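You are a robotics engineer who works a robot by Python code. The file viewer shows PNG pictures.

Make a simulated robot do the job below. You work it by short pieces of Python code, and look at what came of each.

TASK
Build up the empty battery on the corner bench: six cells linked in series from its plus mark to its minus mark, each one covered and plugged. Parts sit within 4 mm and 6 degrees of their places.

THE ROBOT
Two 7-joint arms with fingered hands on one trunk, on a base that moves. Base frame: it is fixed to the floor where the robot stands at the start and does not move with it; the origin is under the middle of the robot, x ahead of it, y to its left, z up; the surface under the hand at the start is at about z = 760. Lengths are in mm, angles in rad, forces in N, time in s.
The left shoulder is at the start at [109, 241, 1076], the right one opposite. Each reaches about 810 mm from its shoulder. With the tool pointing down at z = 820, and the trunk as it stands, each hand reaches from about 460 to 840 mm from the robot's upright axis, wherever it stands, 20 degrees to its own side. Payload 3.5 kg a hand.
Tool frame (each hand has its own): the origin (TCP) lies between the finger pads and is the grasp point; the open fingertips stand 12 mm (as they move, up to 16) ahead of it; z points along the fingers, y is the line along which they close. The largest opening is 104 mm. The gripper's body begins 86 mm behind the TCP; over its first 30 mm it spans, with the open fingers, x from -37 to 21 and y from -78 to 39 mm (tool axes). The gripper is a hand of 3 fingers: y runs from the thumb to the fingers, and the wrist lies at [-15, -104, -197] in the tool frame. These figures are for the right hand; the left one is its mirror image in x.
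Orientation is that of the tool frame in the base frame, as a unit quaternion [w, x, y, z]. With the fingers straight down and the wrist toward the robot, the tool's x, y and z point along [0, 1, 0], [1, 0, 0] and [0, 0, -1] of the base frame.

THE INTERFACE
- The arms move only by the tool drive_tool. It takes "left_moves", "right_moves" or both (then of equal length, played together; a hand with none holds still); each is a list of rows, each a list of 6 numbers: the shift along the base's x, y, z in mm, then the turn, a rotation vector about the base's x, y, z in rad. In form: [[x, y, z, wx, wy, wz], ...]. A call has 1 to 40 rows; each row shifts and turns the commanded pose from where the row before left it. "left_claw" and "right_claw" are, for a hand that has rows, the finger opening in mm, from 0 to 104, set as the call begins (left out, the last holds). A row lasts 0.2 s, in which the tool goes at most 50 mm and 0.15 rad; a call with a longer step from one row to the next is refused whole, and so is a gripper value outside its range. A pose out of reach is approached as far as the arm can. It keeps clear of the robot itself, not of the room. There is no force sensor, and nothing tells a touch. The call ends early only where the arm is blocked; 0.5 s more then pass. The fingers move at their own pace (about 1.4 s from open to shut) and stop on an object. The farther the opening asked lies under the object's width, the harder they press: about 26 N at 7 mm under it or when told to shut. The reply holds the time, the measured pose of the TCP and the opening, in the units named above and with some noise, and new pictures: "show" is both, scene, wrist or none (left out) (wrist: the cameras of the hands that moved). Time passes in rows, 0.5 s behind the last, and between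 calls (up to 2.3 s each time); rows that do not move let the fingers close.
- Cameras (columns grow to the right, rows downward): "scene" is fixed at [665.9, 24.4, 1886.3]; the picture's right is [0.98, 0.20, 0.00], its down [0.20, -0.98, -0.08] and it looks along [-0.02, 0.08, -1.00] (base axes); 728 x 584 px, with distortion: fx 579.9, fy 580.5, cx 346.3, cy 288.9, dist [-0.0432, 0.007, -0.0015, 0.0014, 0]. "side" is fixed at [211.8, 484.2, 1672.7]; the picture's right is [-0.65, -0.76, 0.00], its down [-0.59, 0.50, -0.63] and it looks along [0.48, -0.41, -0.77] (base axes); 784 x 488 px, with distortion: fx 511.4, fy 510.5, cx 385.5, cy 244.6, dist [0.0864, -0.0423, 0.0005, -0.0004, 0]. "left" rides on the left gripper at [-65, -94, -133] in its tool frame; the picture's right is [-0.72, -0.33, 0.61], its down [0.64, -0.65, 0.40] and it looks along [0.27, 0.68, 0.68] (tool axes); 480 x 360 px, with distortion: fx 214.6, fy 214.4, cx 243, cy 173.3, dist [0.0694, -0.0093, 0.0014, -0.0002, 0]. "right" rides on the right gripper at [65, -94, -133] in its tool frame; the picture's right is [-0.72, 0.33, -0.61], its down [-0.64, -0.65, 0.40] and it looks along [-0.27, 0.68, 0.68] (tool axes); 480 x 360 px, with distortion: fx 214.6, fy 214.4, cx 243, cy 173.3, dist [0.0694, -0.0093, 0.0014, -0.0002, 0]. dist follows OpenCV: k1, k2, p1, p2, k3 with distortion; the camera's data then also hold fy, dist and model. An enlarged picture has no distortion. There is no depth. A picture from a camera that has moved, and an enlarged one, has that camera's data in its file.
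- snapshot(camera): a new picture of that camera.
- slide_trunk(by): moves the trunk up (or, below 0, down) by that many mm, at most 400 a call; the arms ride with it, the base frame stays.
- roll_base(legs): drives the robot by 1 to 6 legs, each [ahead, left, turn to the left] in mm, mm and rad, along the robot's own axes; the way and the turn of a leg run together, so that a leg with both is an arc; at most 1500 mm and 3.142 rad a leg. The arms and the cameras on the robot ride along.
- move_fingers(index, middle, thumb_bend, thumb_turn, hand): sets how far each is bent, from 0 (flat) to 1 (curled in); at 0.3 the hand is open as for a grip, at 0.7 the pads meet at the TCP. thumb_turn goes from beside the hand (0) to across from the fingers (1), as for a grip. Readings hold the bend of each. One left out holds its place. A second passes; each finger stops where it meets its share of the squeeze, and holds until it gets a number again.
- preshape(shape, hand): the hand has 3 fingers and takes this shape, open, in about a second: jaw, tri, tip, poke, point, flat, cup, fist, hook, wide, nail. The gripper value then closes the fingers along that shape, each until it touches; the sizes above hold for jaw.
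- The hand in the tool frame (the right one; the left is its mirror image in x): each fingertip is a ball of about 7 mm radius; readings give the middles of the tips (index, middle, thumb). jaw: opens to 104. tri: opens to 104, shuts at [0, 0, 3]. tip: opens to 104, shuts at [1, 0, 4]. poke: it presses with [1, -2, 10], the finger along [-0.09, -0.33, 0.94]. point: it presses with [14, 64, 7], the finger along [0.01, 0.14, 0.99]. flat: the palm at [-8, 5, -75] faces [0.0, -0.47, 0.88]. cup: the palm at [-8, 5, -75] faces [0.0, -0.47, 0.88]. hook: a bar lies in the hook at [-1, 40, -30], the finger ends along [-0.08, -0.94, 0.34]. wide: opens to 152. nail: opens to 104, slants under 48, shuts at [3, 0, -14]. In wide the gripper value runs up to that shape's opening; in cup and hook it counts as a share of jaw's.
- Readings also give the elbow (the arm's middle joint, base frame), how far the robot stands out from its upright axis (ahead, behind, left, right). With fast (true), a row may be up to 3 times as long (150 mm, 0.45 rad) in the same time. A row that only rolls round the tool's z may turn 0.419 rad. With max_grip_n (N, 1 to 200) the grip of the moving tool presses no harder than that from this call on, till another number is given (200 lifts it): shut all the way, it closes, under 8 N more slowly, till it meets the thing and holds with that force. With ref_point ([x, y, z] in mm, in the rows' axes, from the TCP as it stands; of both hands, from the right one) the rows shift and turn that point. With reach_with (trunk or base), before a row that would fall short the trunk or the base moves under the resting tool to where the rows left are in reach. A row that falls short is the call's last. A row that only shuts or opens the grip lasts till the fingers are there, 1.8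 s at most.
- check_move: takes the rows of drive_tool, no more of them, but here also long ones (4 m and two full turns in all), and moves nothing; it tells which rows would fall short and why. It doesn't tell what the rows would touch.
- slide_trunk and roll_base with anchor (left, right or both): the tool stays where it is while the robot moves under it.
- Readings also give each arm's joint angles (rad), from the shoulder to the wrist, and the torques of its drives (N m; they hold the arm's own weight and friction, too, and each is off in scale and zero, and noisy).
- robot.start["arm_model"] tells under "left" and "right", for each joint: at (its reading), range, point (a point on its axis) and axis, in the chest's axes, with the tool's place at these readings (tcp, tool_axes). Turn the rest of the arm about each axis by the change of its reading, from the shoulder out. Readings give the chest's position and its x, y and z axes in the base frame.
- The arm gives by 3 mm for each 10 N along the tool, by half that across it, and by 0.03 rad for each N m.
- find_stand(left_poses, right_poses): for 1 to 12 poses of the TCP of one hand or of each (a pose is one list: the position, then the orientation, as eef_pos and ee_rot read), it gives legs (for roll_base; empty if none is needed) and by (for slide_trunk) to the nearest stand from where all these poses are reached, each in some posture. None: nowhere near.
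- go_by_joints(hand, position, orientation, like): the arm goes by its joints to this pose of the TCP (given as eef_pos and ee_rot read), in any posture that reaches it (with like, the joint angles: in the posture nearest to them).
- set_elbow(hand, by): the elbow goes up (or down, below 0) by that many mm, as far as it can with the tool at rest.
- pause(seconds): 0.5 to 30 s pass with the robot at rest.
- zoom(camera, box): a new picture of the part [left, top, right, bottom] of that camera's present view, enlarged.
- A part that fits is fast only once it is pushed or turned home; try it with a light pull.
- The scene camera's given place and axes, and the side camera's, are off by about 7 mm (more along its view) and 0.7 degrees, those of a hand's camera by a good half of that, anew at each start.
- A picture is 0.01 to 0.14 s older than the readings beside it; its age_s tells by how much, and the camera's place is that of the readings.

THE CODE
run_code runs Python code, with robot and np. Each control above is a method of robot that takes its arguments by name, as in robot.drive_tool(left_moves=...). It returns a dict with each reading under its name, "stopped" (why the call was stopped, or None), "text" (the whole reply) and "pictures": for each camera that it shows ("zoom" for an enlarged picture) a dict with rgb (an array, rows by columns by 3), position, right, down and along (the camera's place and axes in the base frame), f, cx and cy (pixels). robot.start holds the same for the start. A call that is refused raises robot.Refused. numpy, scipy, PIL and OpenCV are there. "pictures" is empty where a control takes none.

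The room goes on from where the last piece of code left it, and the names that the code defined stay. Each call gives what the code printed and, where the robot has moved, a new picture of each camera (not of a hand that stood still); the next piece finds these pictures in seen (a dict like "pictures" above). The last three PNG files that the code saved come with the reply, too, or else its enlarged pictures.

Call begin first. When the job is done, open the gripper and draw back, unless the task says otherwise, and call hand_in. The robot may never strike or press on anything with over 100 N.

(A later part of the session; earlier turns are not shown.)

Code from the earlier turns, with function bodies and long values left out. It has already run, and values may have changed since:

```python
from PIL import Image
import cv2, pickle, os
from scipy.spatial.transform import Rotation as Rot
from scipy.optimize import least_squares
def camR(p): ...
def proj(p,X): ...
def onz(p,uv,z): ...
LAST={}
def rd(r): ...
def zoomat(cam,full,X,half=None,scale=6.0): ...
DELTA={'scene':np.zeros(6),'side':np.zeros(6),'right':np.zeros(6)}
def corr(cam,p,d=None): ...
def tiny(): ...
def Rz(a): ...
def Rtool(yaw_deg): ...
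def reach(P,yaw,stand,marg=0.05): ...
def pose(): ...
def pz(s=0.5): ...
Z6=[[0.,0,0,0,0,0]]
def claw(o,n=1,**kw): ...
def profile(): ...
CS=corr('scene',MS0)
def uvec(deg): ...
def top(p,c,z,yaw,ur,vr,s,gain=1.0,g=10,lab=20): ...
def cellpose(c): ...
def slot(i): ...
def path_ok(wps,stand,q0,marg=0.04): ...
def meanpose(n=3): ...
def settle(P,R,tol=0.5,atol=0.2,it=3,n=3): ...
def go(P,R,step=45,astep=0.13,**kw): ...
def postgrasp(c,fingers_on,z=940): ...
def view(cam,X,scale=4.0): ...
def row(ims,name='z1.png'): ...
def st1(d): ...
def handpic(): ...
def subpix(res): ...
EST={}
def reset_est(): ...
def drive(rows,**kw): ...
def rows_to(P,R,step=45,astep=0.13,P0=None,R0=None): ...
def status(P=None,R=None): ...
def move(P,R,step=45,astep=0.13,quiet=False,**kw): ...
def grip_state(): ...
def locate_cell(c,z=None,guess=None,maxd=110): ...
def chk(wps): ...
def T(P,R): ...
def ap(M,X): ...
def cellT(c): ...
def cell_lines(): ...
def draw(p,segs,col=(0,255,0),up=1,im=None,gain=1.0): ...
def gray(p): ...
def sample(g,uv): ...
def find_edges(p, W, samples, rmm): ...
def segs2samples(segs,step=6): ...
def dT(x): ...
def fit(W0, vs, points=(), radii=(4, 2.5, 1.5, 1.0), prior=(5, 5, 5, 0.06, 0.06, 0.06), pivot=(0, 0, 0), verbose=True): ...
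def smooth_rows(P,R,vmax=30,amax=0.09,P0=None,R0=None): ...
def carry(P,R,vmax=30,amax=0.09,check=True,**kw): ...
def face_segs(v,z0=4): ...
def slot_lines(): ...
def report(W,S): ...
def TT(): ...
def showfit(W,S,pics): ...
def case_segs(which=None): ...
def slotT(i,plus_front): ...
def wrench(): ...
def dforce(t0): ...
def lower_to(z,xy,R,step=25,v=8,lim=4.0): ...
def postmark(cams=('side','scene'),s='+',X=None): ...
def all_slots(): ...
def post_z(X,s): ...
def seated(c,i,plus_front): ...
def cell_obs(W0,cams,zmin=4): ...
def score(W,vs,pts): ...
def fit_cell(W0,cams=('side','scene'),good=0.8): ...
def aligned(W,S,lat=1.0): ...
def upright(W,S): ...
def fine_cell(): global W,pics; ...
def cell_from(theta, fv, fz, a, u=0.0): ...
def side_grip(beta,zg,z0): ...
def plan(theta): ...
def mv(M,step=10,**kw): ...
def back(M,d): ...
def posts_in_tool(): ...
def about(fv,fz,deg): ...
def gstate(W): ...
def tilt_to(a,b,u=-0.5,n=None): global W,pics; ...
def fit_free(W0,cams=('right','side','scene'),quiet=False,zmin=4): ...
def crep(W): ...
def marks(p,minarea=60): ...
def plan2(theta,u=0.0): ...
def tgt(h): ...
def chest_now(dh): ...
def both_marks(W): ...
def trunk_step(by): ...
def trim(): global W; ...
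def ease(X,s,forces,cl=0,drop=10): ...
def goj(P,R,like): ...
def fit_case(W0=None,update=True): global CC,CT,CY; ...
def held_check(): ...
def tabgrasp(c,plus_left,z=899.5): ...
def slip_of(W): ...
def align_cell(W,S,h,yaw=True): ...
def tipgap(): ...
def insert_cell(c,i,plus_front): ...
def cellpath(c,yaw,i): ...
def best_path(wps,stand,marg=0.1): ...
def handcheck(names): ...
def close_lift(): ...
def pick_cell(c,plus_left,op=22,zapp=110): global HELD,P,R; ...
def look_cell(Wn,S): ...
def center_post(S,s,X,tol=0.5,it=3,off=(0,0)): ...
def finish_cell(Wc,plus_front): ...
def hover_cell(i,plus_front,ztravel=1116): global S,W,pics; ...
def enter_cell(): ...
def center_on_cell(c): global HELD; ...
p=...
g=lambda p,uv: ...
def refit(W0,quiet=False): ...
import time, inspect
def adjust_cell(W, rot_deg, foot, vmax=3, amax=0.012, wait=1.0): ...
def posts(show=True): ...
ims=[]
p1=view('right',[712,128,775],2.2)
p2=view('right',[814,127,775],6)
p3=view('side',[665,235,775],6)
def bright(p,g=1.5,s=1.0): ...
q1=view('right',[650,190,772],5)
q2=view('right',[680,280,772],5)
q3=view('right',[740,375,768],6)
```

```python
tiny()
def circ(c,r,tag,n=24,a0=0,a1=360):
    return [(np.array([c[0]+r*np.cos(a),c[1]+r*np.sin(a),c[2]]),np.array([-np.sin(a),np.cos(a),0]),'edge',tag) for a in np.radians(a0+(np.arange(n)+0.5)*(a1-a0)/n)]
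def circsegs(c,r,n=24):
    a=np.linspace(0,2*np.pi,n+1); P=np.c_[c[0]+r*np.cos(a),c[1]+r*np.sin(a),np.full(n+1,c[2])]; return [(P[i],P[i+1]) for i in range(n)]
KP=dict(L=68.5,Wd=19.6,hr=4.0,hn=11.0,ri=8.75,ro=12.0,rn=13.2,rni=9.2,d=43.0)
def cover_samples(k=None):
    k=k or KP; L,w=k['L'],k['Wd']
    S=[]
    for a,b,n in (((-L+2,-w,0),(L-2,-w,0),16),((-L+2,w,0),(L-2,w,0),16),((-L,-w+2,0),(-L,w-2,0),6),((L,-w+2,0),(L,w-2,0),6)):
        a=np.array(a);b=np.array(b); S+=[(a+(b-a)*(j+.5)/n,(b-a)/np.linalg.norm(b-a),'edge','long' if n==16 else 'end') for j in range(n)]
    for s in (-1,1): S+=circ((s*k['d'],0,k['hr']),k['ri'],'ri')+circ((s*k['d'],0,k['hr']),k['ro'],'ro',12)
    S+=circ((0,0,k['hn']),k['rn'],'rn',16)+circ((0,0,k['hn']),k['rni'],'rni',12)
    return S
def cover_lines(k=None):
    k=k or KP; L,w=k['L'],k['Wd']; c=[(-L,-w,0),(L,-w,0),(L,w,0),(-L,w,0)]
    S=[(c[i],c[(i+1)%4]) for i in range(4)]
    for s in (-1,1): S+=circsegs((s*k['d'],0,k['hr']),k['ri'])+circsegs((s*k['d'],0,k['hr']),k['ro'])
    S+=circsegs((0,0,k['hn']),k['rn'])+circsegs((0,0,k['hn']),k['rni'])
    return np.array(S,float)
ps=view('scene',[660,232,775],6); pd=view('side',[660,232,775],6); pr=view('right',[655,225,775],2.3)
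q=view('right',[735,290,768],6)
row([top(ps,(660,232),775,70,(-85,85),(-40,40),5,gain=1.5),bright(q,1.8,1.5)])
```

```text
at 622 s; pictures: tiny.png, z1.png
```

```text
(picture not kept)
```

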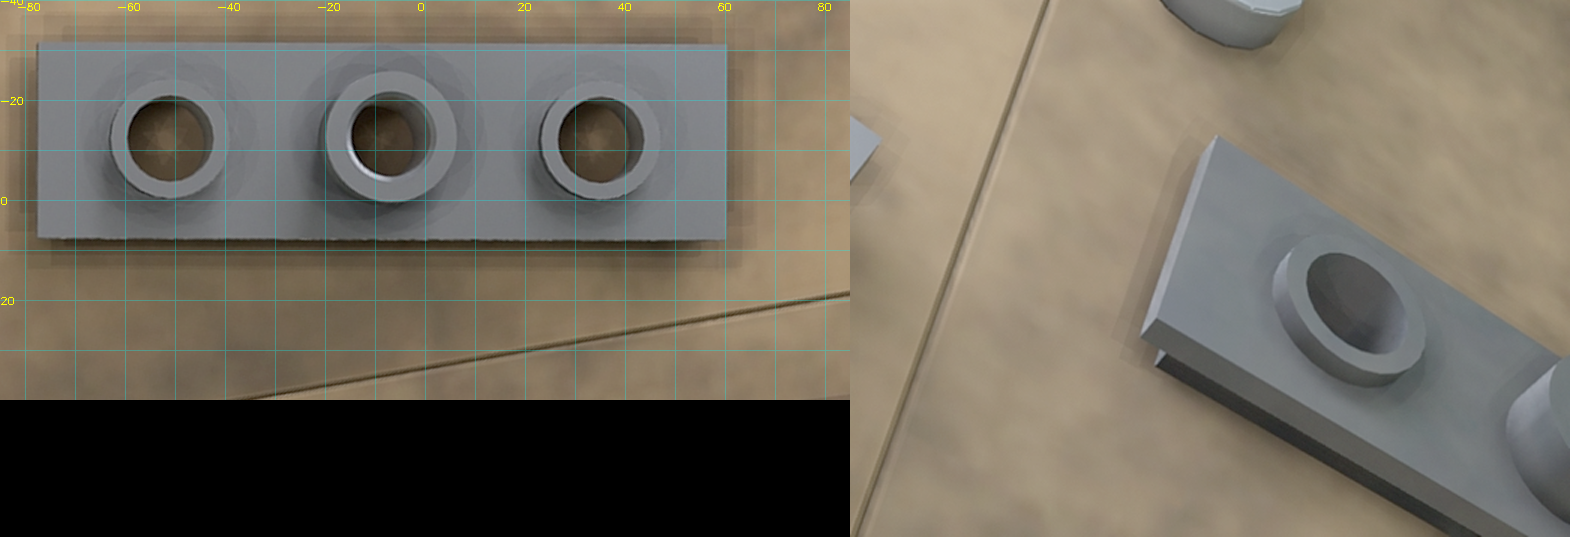

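```python
tiny()
def fit_shape(W0,pics,sampler,k0,keys,radii=(2.5,1.5,1.0,0.7),flat=True):
    k=dict(k0); x=np.r_[np.zeros(4),[k[n] for n in keys]]
    def unpack(x):
        kk=dict(k0); kk.update(zip(keys,x[4:])); return W0@dT(np.r_[x[:3],0,0,x[3]]),kk
    for r in radii:
        W,kk=unpack(x); Sm=sampler(kk); M=[]
        for p in pics:
            e=find_edges(p,W,Sm,r)
            if e: M.append((p,np.array([q[0] for q in e]),np.array([q[1] for q in e]),np.array([q[2] for q in e])))
        def res(x):
            W,kk=unpack(x); X=ap(W,np.array([s[0] for s in sampler(kk)]))
            return np.concatenate([((proj(p,X[i])-uv)*n).sum(1)/0.5 for p,i,uv,n in M]+[(x[4:]-[k0[n] for n in keys])/1.0])
        x=least_squares(res,x,loss='cauchy',f_scale=1.0).x
    W,kk=unpack(x); X=ap(W,np.array([s[0] for s in sampler(kk)])); tg=np.array([s[3] for s in sampler(kk)])
    for p,i,uv,n in M:
        e=((proj(p,X[i])-uv)*n).sum(1); print(' n',len(e),'inl',(np.abs(e)<0.7).sum(),{t:round(float(np.median(np.abs(e[tg[i]==t]))),2) for t in dict.fromkeys(tg[i])})
    return W,kk
W1,kk=fit_shape(T([645.9,228.3,771.5],Rz(np.radians(69.9))),[ps,pd,pr],cover_samples,KP,['L','Wd','hr','hn','ri','ro','rn','rni','d'])
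print(W1[:3,3].round(2),{a:round(b,2) for a,b in kk.items()})
row([draw(p,ap(W1,cover_lines(kk).reshape(-1,3)).reshape(-1,2,3),gain=1.5,up=u) for p,u in((ps,1),(pd,0.9),(pr,1.15))])
```

```text
n 141 inl 52 {np.str_('long'): 0.44, np.str_('end'): 1.58, np.str_('ri'): 1.0, np.str_('ro'): 0.97, np.str_('rn'): 0.82, np.str_('rni'): 0.87}
 n 133 inl 128 {np.str_('long'): 0.03, np.str_('end'): 0.27, np.str_('ri'): 0.12, np.str_('ro'): 0.23, np.str_('rn'): 0.12, np.str_('rni'): 0.29}
 n 141 inl 139 {np.str_('long'): 0.11, np.str_('end'): 0.19, np.str_('ri'): 0.18, np.str_('ro'): 0.25, np.str_('rn'): 0.22, np.str_('rni'): 0.19}
[645.5  228.37 770.69] {'L': np.float64(69.07), 'Wd': np.float64(19.62), 'hr': np.float64(3.97), 'hn': np.float64(10.99), 'ri': np.float64(8.56), 'ro': np.float64(11.86), 'rn': np.float64(12.97), 'rni': np.float64(8.89), 'd': np.float64(43.03)}
at 622 s; pictures: tiny.png, z1.png
```

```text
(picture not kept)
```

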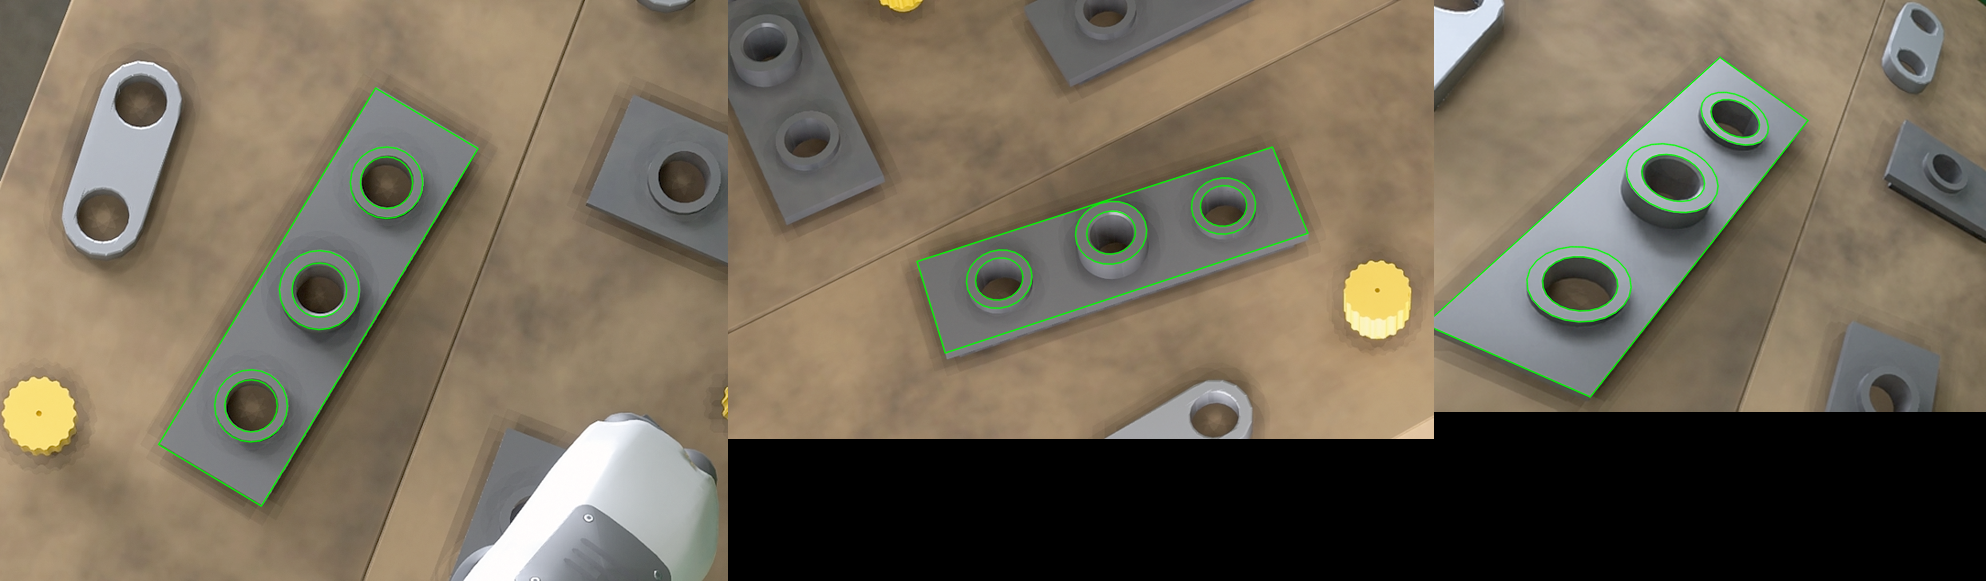

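```python
tiny()
KP.update(L=69,Wd=19.6,hr=4,hn=11,ri=8.55,ro=11.9,rn=13,rni=8.9,d=43); KS=cover_samples(); KL=cover_lines(); ZK=770.7
f=lambda x,y:np.array([(x-850+0.5)/1.5-0.5,(y+0.5)/1.5-0.5])
P0=onz(q,f(1157,318),ZK)[0]; print(P0)
for t in (3.5,4,4.5,5,5.5): print(t,(proj(q,P0-[0,0,t])[0]-f(1140,335)).round(1))
for zb in (760.2,761,761.7): print(zb,((onz(q,f(1155,366),zb)[0]-P0)@Rz(np.radians(-12.6))).round(2))
def fit_flat(W0,pics,Sm,radii=(4,2.5,1.5,0.8),zfix=True):
    vs=[(p,Sm) for p in pics]
    W=fit(W0,vs,radii=radii,verbose=False,prior=(8,8,0.01 if zfix else 3,1e-4,1e-4,.1)); return W,score(W,vs,[])[0]
def search_flat(c,yaw,z,p,Sm,r=18,dy=8):
    g=gray(p); gx=cv2.Sobel(g,cv2.CV_32F,1,0); gy=cv2.Sobel(g,cv2.CV_32F,0,1); mg=cv2.GaussianBlur(np.minimum(np.hypot(gx,gy),30),(0,0),1.5)
    X=np.array([s[0] for s in Sm]); best=(-1,)
    for a in np.arange(yaw-dy,yaw+dy+.1,1.5):
        Xa=X@Rz(np.radians(a)).T+[c[0],c[1],z]; uv=proj(p,Xa); J=np.array([proj(p,Xa[:1]+[1,0,0])[0]-uv[0],proj(p,Xa[:1]+[0,1,0])[0]-uv[0]])
        d=np.array([(i,j) for i in np.arange(-r,r+.1,1) for j in np.arange(-r,r+.1,1)]); U=(uv[None]+(d@J)[:,None]).astype(np.float32)
        s=cv2.remap(mg,U[...,0],U[...,1],cv2.INTER_LINEAR).mean(1); j=s.argmax()
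        if s[j]>best[0]: best=(s[j],T([c[0]+d[j,0],c[1]+d[j,1],z],Rz(np.radians(a))))
    return best[1]
yawof=lambda W:float(np.degrees(np.arctan2(W[1,0],W[0,0])))
KW={}
for n,c,yw in (('K1',(645.5,228.4),70),('K2',(797.8,278.8),-12.6),('K3',(886.9,196.9),-10),('K4',(720,126),80),('K5',(575.7,-107.8),-8.8),('K6',(815,-235),-12)):
    W0=search_flat(c,yw,ZK,CS,KS); W,sc=fit_flat(W0,[CS],KS,radii=(1.5,0.8)); KW[n]=W; print(n,W[:3,3].round(1),round(yawof(W),2),round(sc,2))
Wl=lambda W,Ls:ap(W,Ls.reshape(-1,3)).reshape(-1,2,3)
im=None
for n in KW: im=draw(CS,Wl(KW[n],KL),im=im,gain=1.4)
print(im.shape); Image.fromarray(cv2.resize(im,None,fx=1300/im.shape[0],fy=1300/im.shape[0],interpolation=cv2.INTER_AREA)).save('z1.png')
```

```text
[726.1  274.76 770.7 ]
3.5 [ 3.4 -1.9]
4 [ 2.2 -0.6]
4.5 [1.1 0.7]
5 [0.  2.1]
5.5 [-1.1  3.4]
760.2 [  4.65   2.13 -10.5 ]
761 [ 4.43  1.36 -9.7 ]
761.7 [ 4.24  0.68 -9.  ]
K1 [645.7 228.9 770.7] 69.79 0.95
K2 [797.9 279.6 770.7] -12.6 0.92
K3 [887.4 197.6 770.7] -9.97 0.91
K4 [721.3 126.  770.7] 79.89 0.97
K5 [ 575.7 -108.1  770.7] -9.53 0.86
K6 [ 817.3 -245.7  770.7] -12.06 0.9
(2225, 1822, 3)
at 622 s; pictures: tiny.png, z1.png
```

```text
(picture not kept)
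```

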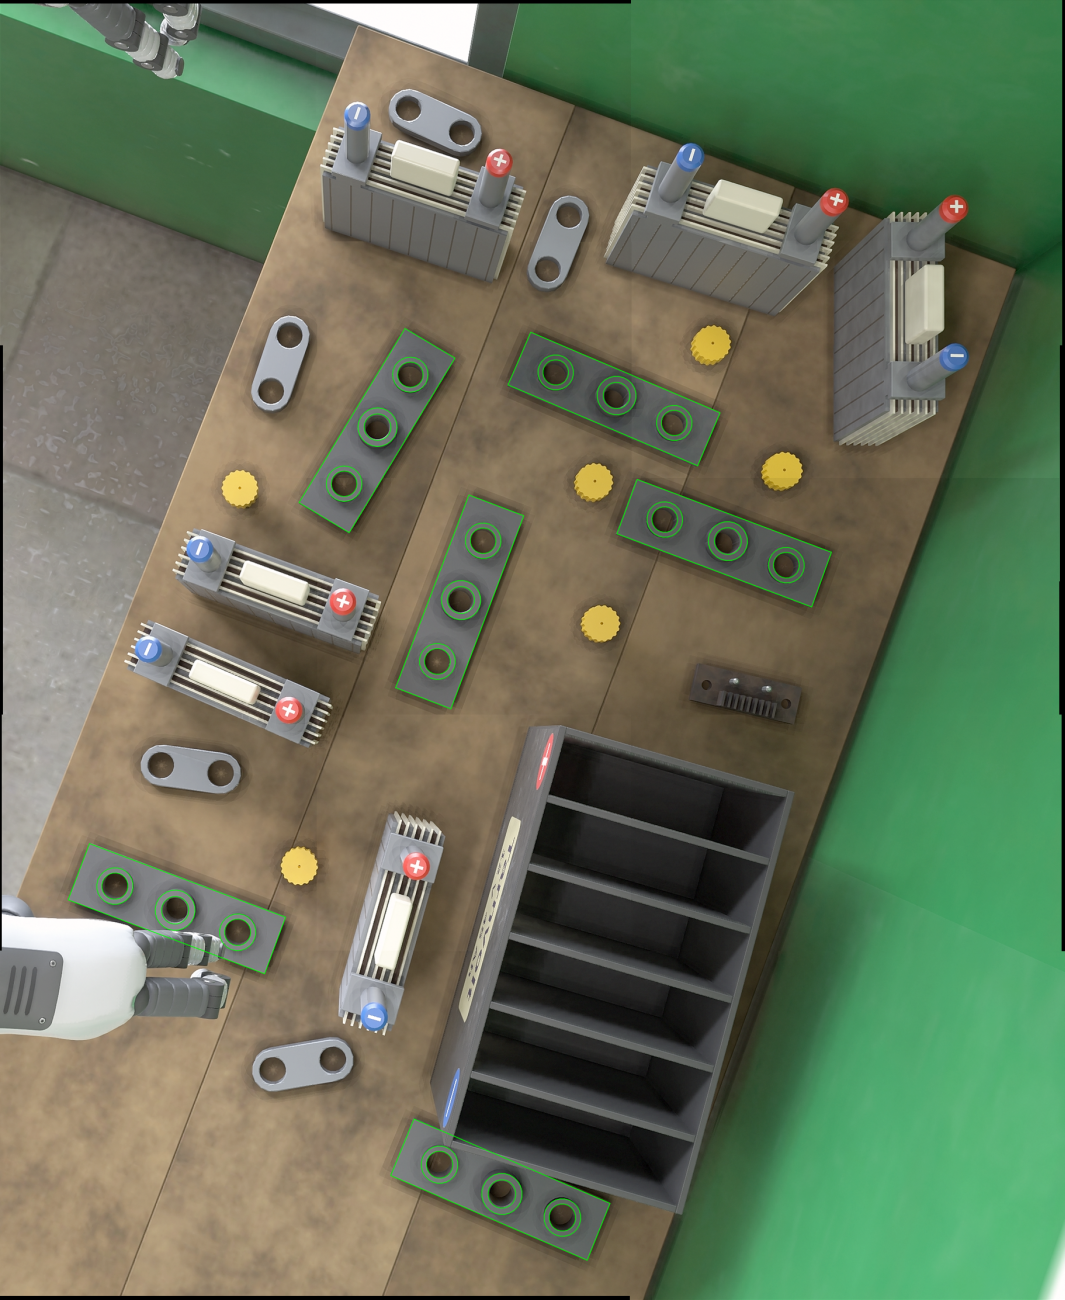

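```python
tiny()
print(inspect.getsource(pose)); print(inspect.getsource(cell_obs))
r=robot.snapshot(camera='right'); print([k for k in r.keys()][:30])
p=r['pictures']['right']; print(r['right_eef_pos'],LAST['right_eef_pos'],r['right_ee_rot'],LAST['right_ee_rot'])
P0,R0=pose(); print(R0.T@(np.array(p['position'])-P0),(camR(p)@R0).round(4))
def reach(P,yw,dz=(80,0)):
    rows=[]; P0,R0=EST['P'],EST['R']; R=Rtool(yw)
    for P1 in [np.r_[P[:2],max(P[2]+dz[0],EST['P'][2])]]+[np.asarray(P,float)+[0,0,d] for d in dz]:
        rows+=rows_to(P1,R,step=100,astep=0.3,P0=P0,R0=R0); P0,R0=P1,R
    t=robot.check_move(right_moves=rows)['text'].split('\n')[0]; return 'ok' if t.startswith('every') else t[28:130]
for n,yws in (('K1',(-45,-30,20,100)),('K2',(35,)),('K3',(38,)),('K4',(-35,-20,30,110)),('K5',(40,55)),('K6',(-12,))):
    for yw in yws: print(n,yw,reach(KW[n][:3,3]+[0,0,12],yw))
for i in (1,6):
    for yw in (25,45,60,110,125): print('slot',i,yw,reach(slot(i)+[0,0,17],yw))
```

```text
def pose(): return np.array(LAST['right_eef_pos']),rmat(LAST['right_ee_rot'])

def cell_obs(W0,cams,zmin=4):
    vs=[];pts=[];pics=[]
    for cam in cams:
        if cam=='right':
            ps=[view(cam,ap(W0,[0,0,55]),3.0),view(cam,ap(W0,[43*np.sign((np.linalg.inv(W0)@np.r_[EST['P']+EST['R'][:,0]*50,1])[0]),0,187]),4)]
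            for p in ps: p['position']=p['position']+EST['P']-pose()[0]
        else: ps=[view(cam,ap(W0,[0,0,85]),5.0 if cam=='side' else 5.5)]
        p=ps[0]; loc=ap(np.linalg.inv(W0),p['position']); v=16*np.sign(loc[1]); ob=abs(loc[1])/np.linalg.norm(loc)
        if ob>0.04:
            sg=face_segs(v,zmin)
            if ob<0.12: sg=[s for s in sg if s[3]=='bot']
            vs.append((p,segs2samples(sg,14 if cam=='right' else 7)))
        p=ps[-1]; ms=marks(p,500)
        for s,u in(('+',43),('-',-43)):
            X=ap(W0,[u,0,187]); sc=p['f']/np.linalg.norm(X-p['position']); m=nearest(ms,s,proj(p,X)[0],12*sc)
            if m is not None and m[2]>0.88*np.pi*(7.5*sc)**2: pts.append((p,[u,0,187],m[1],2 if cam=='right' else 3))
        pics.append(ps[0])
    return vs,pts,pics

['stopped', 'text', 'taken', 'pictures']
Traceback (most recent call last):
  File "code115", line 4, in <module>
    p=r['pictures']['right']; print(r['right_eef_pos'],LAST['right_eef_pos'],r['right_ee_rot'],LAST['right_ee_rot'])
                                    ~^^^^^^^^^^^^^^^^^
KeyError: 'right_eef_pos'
at 622 s; pictures: tiny.png
```

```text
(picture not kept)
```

```python
tiny()
p=r['pictures']['right']
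P0,R0=pose(); print(R0.T@(np.array(p['position'])-P0),(camR(p)@R0).round(4)); print(DELTA['right'])
def reach(P,yw,dz=(80,0)):
    rows=[]; P0,R0=EST['P'],EST['R']; R=Rtool(yw) if np.isscalar(yw) else yw
    for P1 in [np.r_[P[:2],max(P[2]+dz[0],EST['P'][2])]]+[np.asarray(P,float)+[0,0,d] for d in dz]:
        rows+=rows_to(P1,R,step=100,astep=0.3,P0=P0,R0=R0); P0,R0=P1,R
    t=robot.check_move(right_moves=rows)['text'].split('\n')[0]; return 'ok' if t.startswith('every') else t[28:190]
for n,yws in (('K1',(-45,-30,20,100)),('K2',(35,)),('K3',(38,)),('K4',(-35,-20,30,110)),('K5',(40,55)),('K6',(-12,))):
    for yw in yws: print(n,yw,reach(KW[n][:3,3]+[0,0,12],yw))
for i in (1,6):
    for yw in (25,45,60,110,125): print('slot',i,yw,reach(slot(i)+[0,0,17],yw))
```

```text
[  65.97  -94.78 -133.08] [[-0.72  0.33 -0.61]
 [-0.64 -0.65  0.4 ]
 [-0.27  0.68  0.68]]
[ 2.08  0.13  1.35  0.    0.01 -0.  ]
K1 -45 ok
K1 -30 ok
K1 20 ok
K1 100 ok
K2 35 ok
K3 38 ok
K4 -35 ok
K4 -20 ok
K4 30 ok
K4 110 ok
K5 40  row 4, 5, 6 (row 4: joint 4 at its end (1 is at the shoulder); short by 65.0 mm and 0.087 rad; another posture of the arm reaches the last pose; with reach_with 
K5 55  row 4, 5 (row 4: joint 4 at its end (1 is at the shoulder); short by 35.0 mm and 0.017 rad; another posture of the arm reaches the last pose; with reach_with the
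K6 -12 ok
slot 1 25 ok
slot 1 45 ok
slot 1 60 ok
slot 1 110 ok
slot 1 125 ok
slot 6 25 ok
slot 6 45 ok
slot 6 60 ok
slot 6 110 ok
slot 6 125 ok
at 622 s; pictures: scene, side, tiny.png
```

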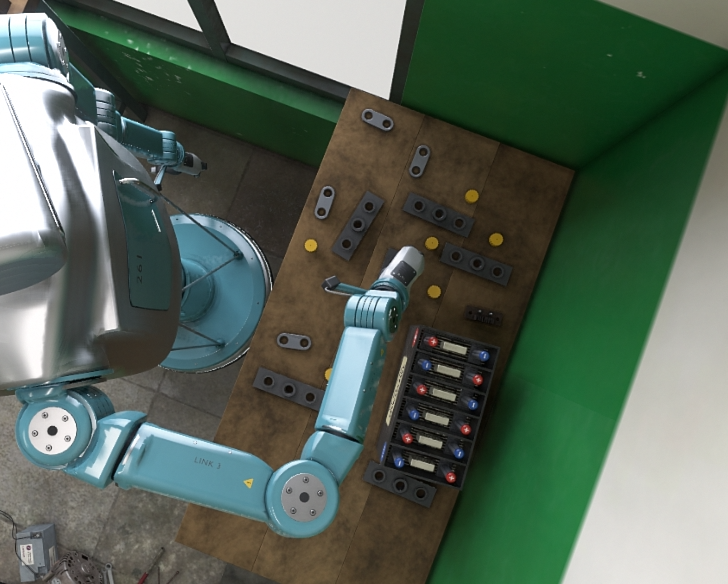

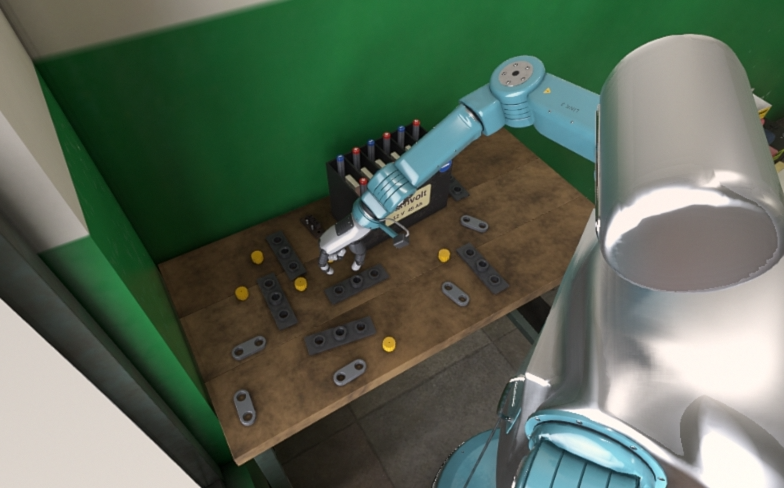

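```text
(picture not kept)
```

```python
tiny()
MOUNT=[]
def hview(X,scale):
    full=robot.snapshot(camera='right')['pictures']['right']; P0,R0=pose()
    m=np.r_[R0.T@(np.array(full['position'])-P0),Rot.from_matrix(camR(full)@R0).as_rotvec()]
    if not MOUNT or np.abs(m-MOUNT[-1]).max()>1e-3: MOUNT.append(m)
    m=np.median(MOUNT,0); Rc=Rot.from_rotvec(m[3:]).as_matrix()@EST['R'].T
    def put(p):
        q=dict(p); q['position']=EST['P']+EST['R']@m[:3]; q['right'],q['down'],q['along']=Rc; return corr('right',q)
    return put(zoomat('right',put(full),X,scale=scale))
def tipmid():
    f=np.array(LAST['right_fingertips']); return (f[0]+f[2])/2
def eul(W): return np.degrees(Rot.from_matrix(W[:3,:3]).as_euler('xyz')).round(2)
TIPC=np.array([0.4,-0.3,4.2])
n='K3'; RHO=48
Rg=Rtool(yawof(KW[n])+RHO); Pg=ap(KW[n],[0,0,8.2])-Rg@TIPC
carry(np.r_[EST['P'][:2],870],EST['R'],vmax=30)
carry(Pg+[0,0,70],Rg,vmax=40,amax=0.12); carry(Pg+[0,0,14],Rg,vmax=15)
pr=hview(ap(KW[n],[-15,0,3]),2.6); Wh,sc=fit_flat(KW[n],[pr],KS,radii=(3,2,1)); print(sc,(Wh-KW[n])[:3,3].round(2),yawof(Wh)-yawof(KW[n]))
pd=view('side',KW[n][:3,3],6); Wd_,sc=fit_flat(KW[n],[pd],KS,radii=(3,2,1)); print(sc,(Wd_-KW[n])[:3,3].round(2))
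row([draw(pr,Wl(Wh,KL),gain=1.5,up=1.5),draw(pd,Wl(KW[n],KL),gain=1.5)]); print(LAST['right_fingertips'],MOUNT)
```

```text
est [736.1 149.  870.1] err [ 0.3 -0.3 -0.1] [-0.04  0.1   0.02] raw [735.9, 149.3, 870.1] open 39.4 elbz 1163.9
est [887.1 198.2 853.7] err [ 0.7 -0.7 -0.6] [-0.07 -0.14 -0.08] raw [886.8, 198.5, 854.0] open 39.4 elbz 1124.7
est [887.6 196.3 797.5] err [ 0.2  1.1 -0.4] [-0.06 -0.12  0.15] raw [887.5, 195.6, 797.7] open 39.4 elbz 1085.7
0.7083333333333334 [0.12 0.37 0.  ] 0.11634542327406905
0.6944444444444444 [-0.03 -0.66  0.  ]
[[0.1, 25.8, 4.0], [-9.5, -3.8, -46.9], [-0.1, -27.1, 3.0]] [array([  64.21,  -93.68, -131.81,    0.68,   -0.84,   -2.35])]
at 626 s; pictures: scene, right, side, tiny.png, z1.png
```

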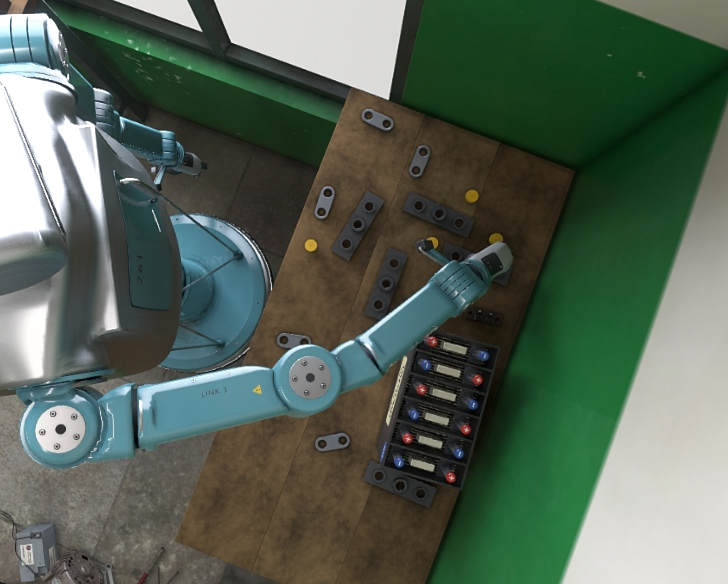

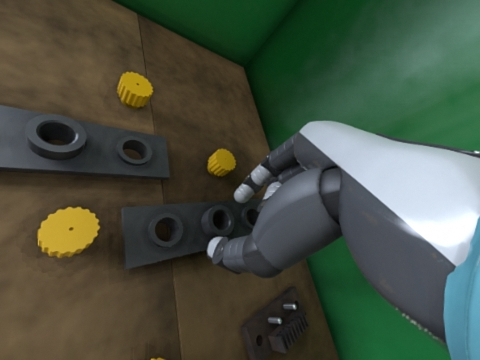

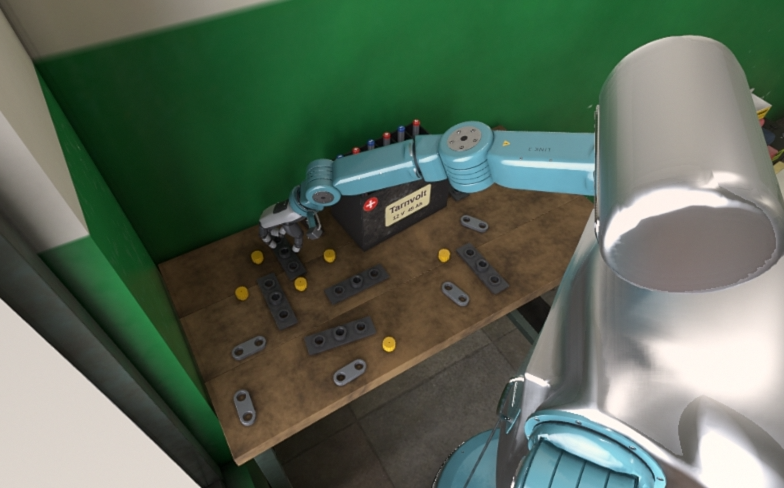

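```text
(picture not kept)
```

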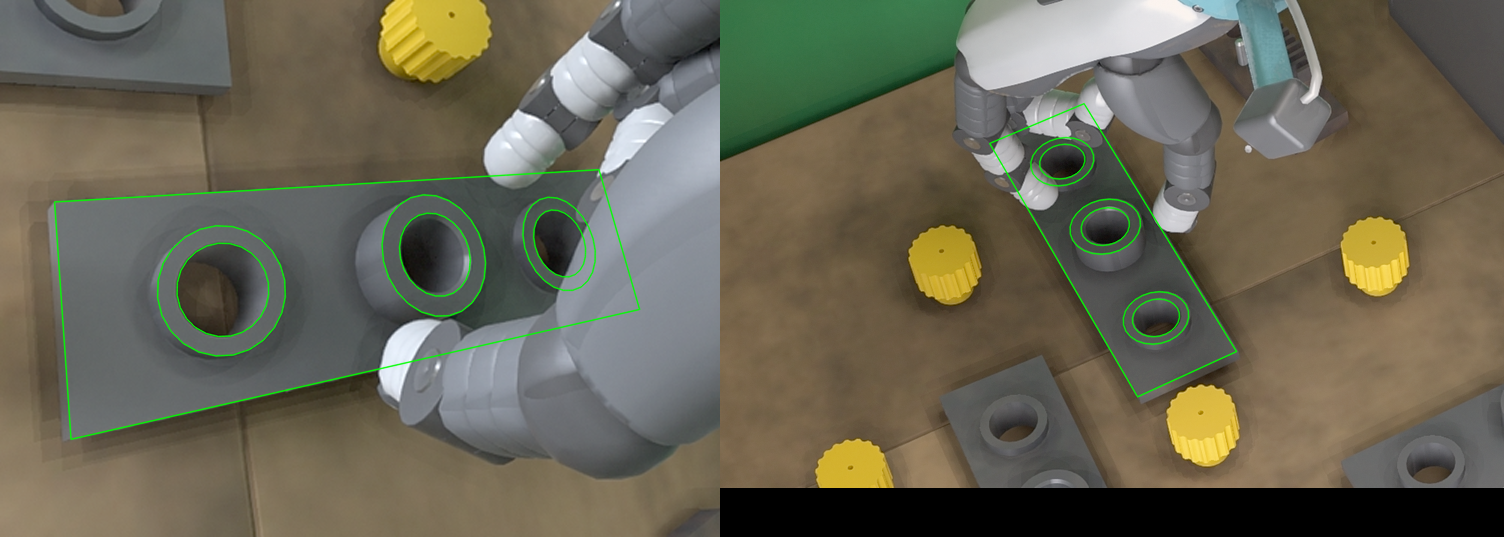

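```python
tiny()
MOUNT+= [np.r_[65,-94,-133,MOUNT[0][3:]],np.r_[65.97,-94.78,-133.08,MOUNT[0][3:]]]
t0=wrench()[0]
carry(Pg+[0,0,3],Rg,vmax=5,check=False); move(Pg,Rg,step=1.5); print(dforce(t0).round(1))
drive(Z6*2,right_claw=10,max_grip_n=3); pz(0.5); grip_state()
pr=hview(ap(KW[n],[0,0,3]),3); Wh,sc=fit_flat(KW[n],[pr],KS,radii=(3,2,1)); print(sc,(Wh-KW[n])[:3,3].round(2),yawof(Wh)-yawof(KW[n]))
print('tips in cover',ap(np.linalg.inv(Wh)@TT(),np.array(LAST['right_fingertips']))[[0,2]].round(1))
pd=view('side',KW[n][:3,3],6)
row([draw(pr,Wl(Wh,KL),gain=1.5,up=1.5),draw(pd,Wl(Wh,KL),gain=1.5)])
```

```text
est [888.  197.4 786.1] err [-0.2  0.1  0. ] [-0.04 -0.09  0.11] raw [888.2, 197.3, 786.0] open 39.4 elbz 1080.1
est [888.  197.6 782.6] err [-0.2 -0.2  0.5] [ 0.14 -0.02 -0.14] raw [888.3, 197.9, 781.8] open 39.4 elbz 1076.4
[-0.4  0.1 -1.1]
open 20.2 [0.61, 0.97, 0.62, 1.0] [[0.1, 17.2, 3.8], [-8.9, -3.8, -53.6], [0.3, -19.5, 2.5]] tq [10.47, 0.0, 2.11, -0.22, 0.18, 0.38, -0.12]
0.4930555555555556 [-0.38 -0.33 -0.  ] -0.1974501096264767
tips in cover [[ 12.1  13.    8.5]
 [-12.4 -14.3   9.8]]
at 630 s; pictures: scene, right, side, tiny.png, z1.png
```

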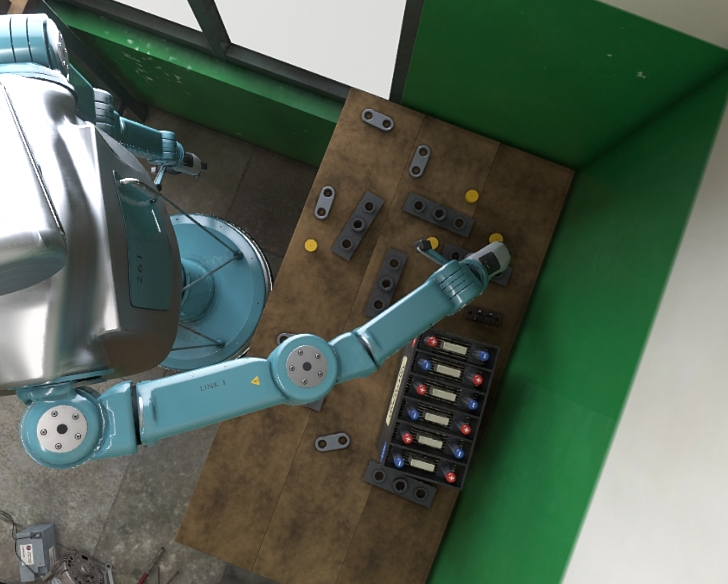

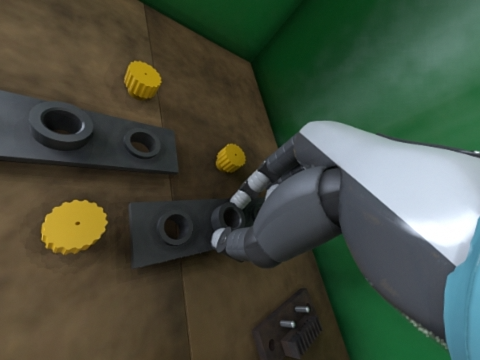

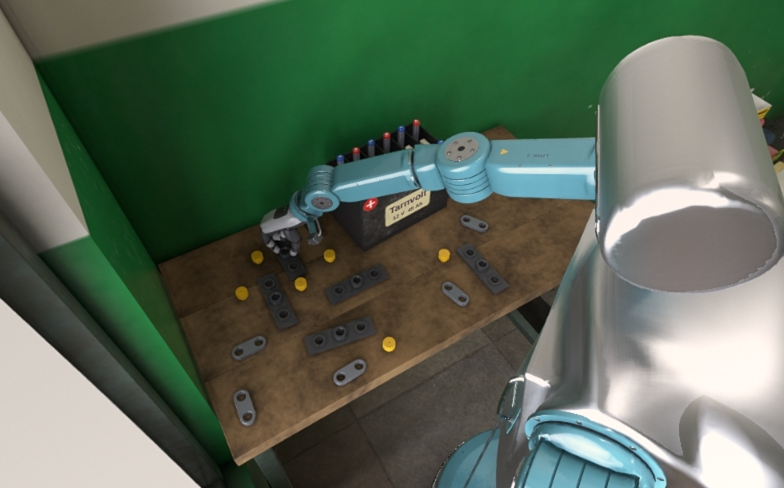

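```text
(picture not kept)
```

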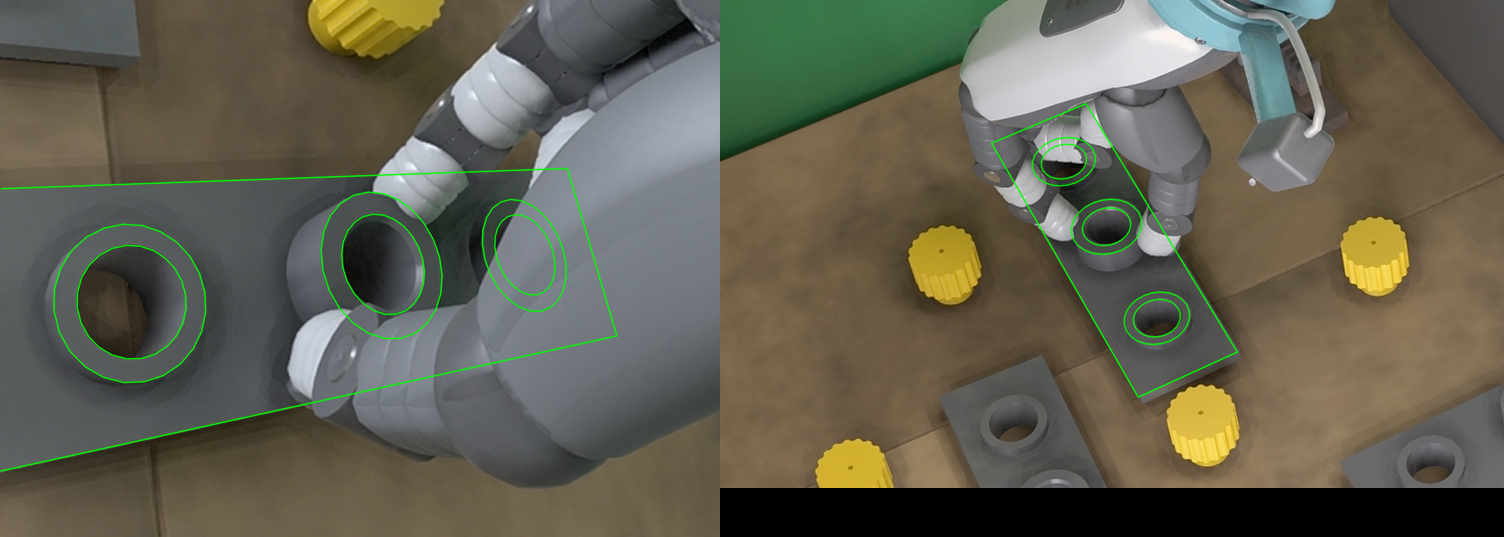

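```python
tiny()
TIPC=np.array([0.2,-0.8,3.3])
drive(Z6*2,right_claw=32); t0=wrench()[0]; drive([[0,0,-0.8,0,0,0]]*2); print(dforce(t0).round(1))
drive(Z6*2,right_claw=10,max_grip_n=8); pz(0.5); grip_state()
HK=np.linalg.inv(TT())@Wh
drive([[0,0,4,0,0,0]]*2+[[0,0,8,0,0,0]]*4); pz(0.5); grip_state()
def held_fit(W0,Sm,cams=('right','side'),prior=(2,2,2,.1,.1,.05),radii=(3,2,1),hs=2.6,hoff=(-15,0,3)):
    pics=[]
    for c in cams:
        if c=='right':
            s=np.sign(np.linalg.inv(W0)[0]@np.r_[ap(TT(),[65,-94,-133]),1]); pics.append(hview(ap(W0,[abs(hoff[0])*s,hoff[1],hoff[2]]),hs))
        else: pics.append(view(c,W0[:3,3],6))
    vs=[(p,Sm) for p in pics]; W=fit(W0,vs,radii=radii,verbose=False,prior=prior); return W,[round(score(W,[v],[])[0],2) for v in vs],pics
Wk,sc,pics=held_fit(TT()@HK,KS); H2=np.linalg.inv(TT())@Wk; print(sc,'shift in hand',(H2-HK)[:3,3].round(2),'eul',eul(Wk))
def showk(W,pics,L=None,name='z1.png'): row([draw(p,Wl(W,KL if L is None else L),gain=1.5,up=1.35 if p['rgb'].shape[0]<400 else 1)[:,:] if p['rgb'].shape[1]<500 else draw(p,Wl(W,KL if L is None else L),gain=1.5)[:,60:-60] for p in pics],name)
showk(Wk,pics)
```

```text
[-2.4 -1.4  0.6]
open 27.2 [0.62, 1.0, 0.61, 1.0] [[1.2, 18.2, 3.6], [-8.1, -2.1, -58.3], [-0.2, -17.2, 1.9]] tq [10.65, 0.5, 1.89, -0.54, 0.05, 0.46, -0.17]
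open 24.5 [0.62, 1.0, 0.62, 1.0] [[-0.1, 18.1, 2.7], [-8.5, -3.2, -57.8], [-0.5, -16.7, 2.8]] tq [12.36, 0.36, 3.2, -1.39, 0.01, 0.79, -0.12]
[np.float64(0.4), np.float64(0.28)] shift in hand [ 0.59  1.02 -0.84] eul [-1.76 -0.96 -9.17]
at 636 s; pictures: scene, right, side, tiny.png, z1.png
```

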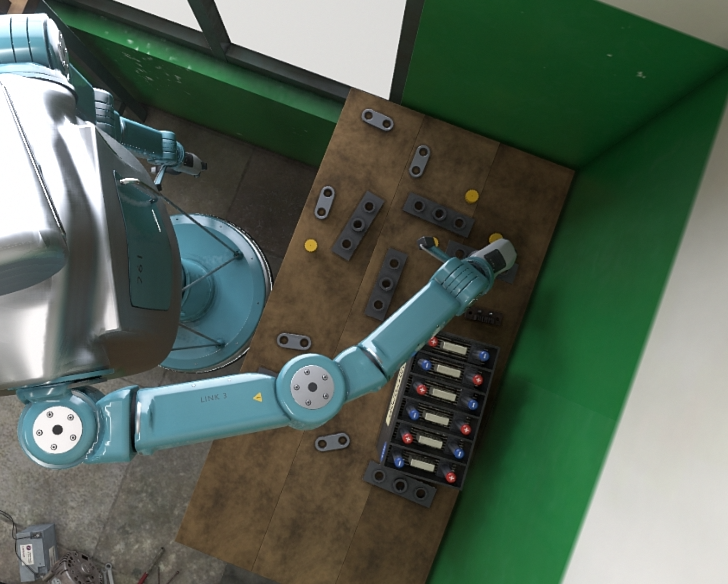

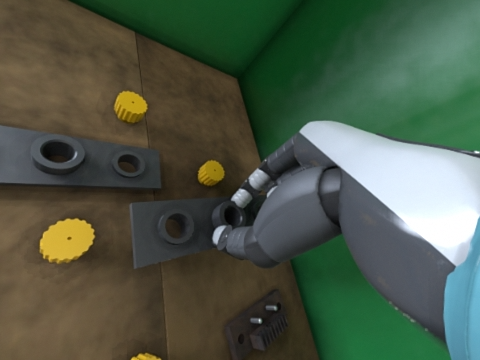

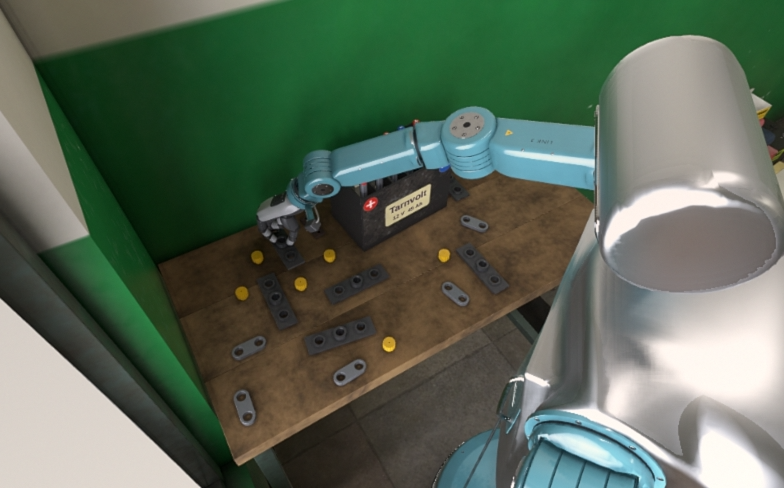

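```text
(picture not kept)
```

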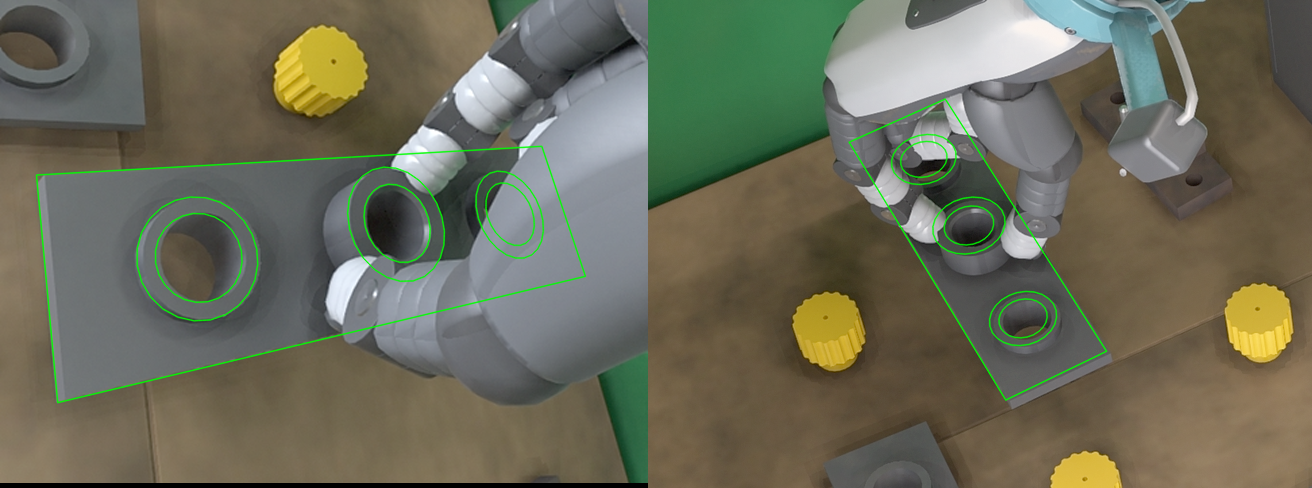

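```python
tiny()
def chan(p,kc=0.7):
    if 'g2' not in p:
        im=255*(np.asarray(p['rgb']).astype(np.float32)/255)**(1/1.4); g=im.mean(2)+kc*np.clip(im[...,0]-im[...,2],-30,40)
        p['g']=cv2.GaussianBlur(g.astype(np.float32),(0,0),0.7); p['g2']={}
    return p['g']
def grads(p,sig):
    g=chan(p); sig=round(max(sig,0.8),1)
    if sig not in p['g2']:
        b=cv2.GaussianBlur(g,(0,0),0.8); gx=cv2.Sobel(b,cv2.CV_32F,1,0)/8; gy=cv2.Sobel(b,cv2.CV_32F,0,1)/8; m=np.hypot(gx,gy)+1e-3
        s=m*m/(m*m+1.6**2); c2=(gx*gx-gy*gy)/m/m*s; s2=2*gx*gy/m/m*s
        p['g2'][sig]=np.dstack([cv2.GaussianBlur(a.astype(np.float32),(0,0),sig) for a in (c2,s2)])
    return p['g2'][sig]
def search6(W0,vs,sd,iters=((1.2,1500),(0.8,1000),(0.5,800),(0.3,600),(0.2,400)),seed=0,lam=0.01):
    rng=np.random.default_rng(seed); sd=np.array(sd,float); mu=np.zeros(6); C=np.diag(sd**2); pre=[]
    for p,Sm in vs:
        X=np.array([s[0] for s in Sm]); Tn=np.array([s[1] for s in Sm]); Xw=ap(W0,X); t=proj(p,Xw+0.5*Tn@W0[:3,:3].T)-proj(p,Xw); a=np.arctan2(t[:,0],-t[:,1])
        pre.append((p,X,np.cos(2*a),np.sin(2*a),p['f']/np.linalg.norm(W0[:3,3]-p['position'])))
    best=None
    for blur,N in iters:
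        x=rng.multivariate_normal(mu,C,N); x[0]=mu if best is None else best
        Rm=Rot.from_rotvec(x[:,3:]).as_matrix(); tot=np.zeros(N)
        for p,X,c2,s2,sc in pre:
            Rc=camR(p); A=Rc@W0[:3,:3]; b=Rc@(W0[:3,3]-p['position'])
            Y=np.einsum('nij,kj->nki',A@Rm,X)+(x[:,:3]@A.T+b)[:,None]
            G=cv2.remap(grads(p,blur*sc),(p['f']*Y[...,0]/Y[...,2]+p['cx']).astype(np.float32),(p['f']*Y[...,1]/Y[...,2]+p['cy']).astype(np.float32),cv2.INTER_LINEAR)
            tot+=(G[...,0]*c2+G[...,1]*s2).mean(1)/len(pre)
        tot-=lam*tot.max()*((x/sd)**2).sum(1)
        o=np.argsort(-tot)[:max(12,N//40)]; best=x[o[0]]; w=np.log(len(o)+1)-np.log(np.arange(1,len(o)+1)); w/=w.sum(); mu=w@x[o]; d=x[o]-mu; C=1.5*(d.T*w)@d+np.diag((0.04*sd)**2)
    return W0@dT(best),float(tot[o[0]])
def line_s(a,b,n,tag):
    a=np.array(a,float);b=np.array(b,float); return [(a+(b-a)*(j+.5)/n,(b-a)/np.linalg.norm(b-a),'edge',tag) for j in range(n)]
def cover_vis(W,p):
    c=ap(np.linalg.inv(W),p['position']); S=list(KS); L,w=69,19.6
    for s in (-1,1):
        if s*c[1]>w+0.2*c[2]: S+=line_s((-L+2,s*w,-4.5),(L-2,s*w,-4.5),12,'bl')
        if s*c[0]>L+0.2*c[2]: S+=line_s((s*L,-w+2,-4.5),(s*L,w-2,-4.5),6,'be')
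    a=np.degrees(np.arctan2(c[1],c[0]))
    if np.hypot(c[0],c[1])>0.3*c[2]: S+=circ((0,0,0),13,'nb',8,a-70,a+70)
    return S
def pics_for(W0,cams,hs=2.6,hoff=15):
    pics=[]
    for c in cams:
        if c=='right':
            s=np.sign(np.linalg.inv(W0)[0]@np.r_[ap(TT(),[65,-94,-133]),1]); pics.append(hview(ap(W0,[hoff*s,0,3]),hs))
        else: pics.append(view(c,W0[:3,3],6))
    for p in pics: chan(p)
    return pics
def robust_fit(W0,pics,vis,sd=(1.5,1.5,1.5,.05,.05,.03),seeds=3):
    vs=[(p,vis(W0,p)) for p in pics]; W,s=max((search6(W0,vs,sd,seed=i) for i in range(seeds)),key=lambda q:q[1])
    W=fit(W,vs,radii=(0.8,0.6),verbose=False,prior=np.maximum(np.array(sd)*0.5,1e-4)); return W,[round(float(score(W,[v],[])[0]),2) for v in vs]
tt=time.time()
pics=pics_for(Wk,('right','side'))
for ps_ in ([pics[0]],[pics[1]],pics):
    Wk,sc=robust_fit(TT()@HK,ps_,cover_vis); print(sc,'shift in hand',(np.linalg.inv(TT())@Wk-HK)[:3,3].round(2),'eul',eul(Wk),time.time()-tt)
showk(Wk,pics)
```

```text
[0.58] shift in hand [-0.27  2.25  0.83] eul [-0.79 -0.38 -9.14] 3.663029432296753
[0.73] shift in hand [ 1.03 -0.29  0.14] eul [ 0.02 -0.34 -8.86] 4.419658899307251
[0.22, 0.75] shift in hand [ 2.11 -0.88 -1.28] eul [ 0.13 -0.12 -8.94] 5.7865259647369385
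at 636 s; pictures: tiny.png, z1.png
```

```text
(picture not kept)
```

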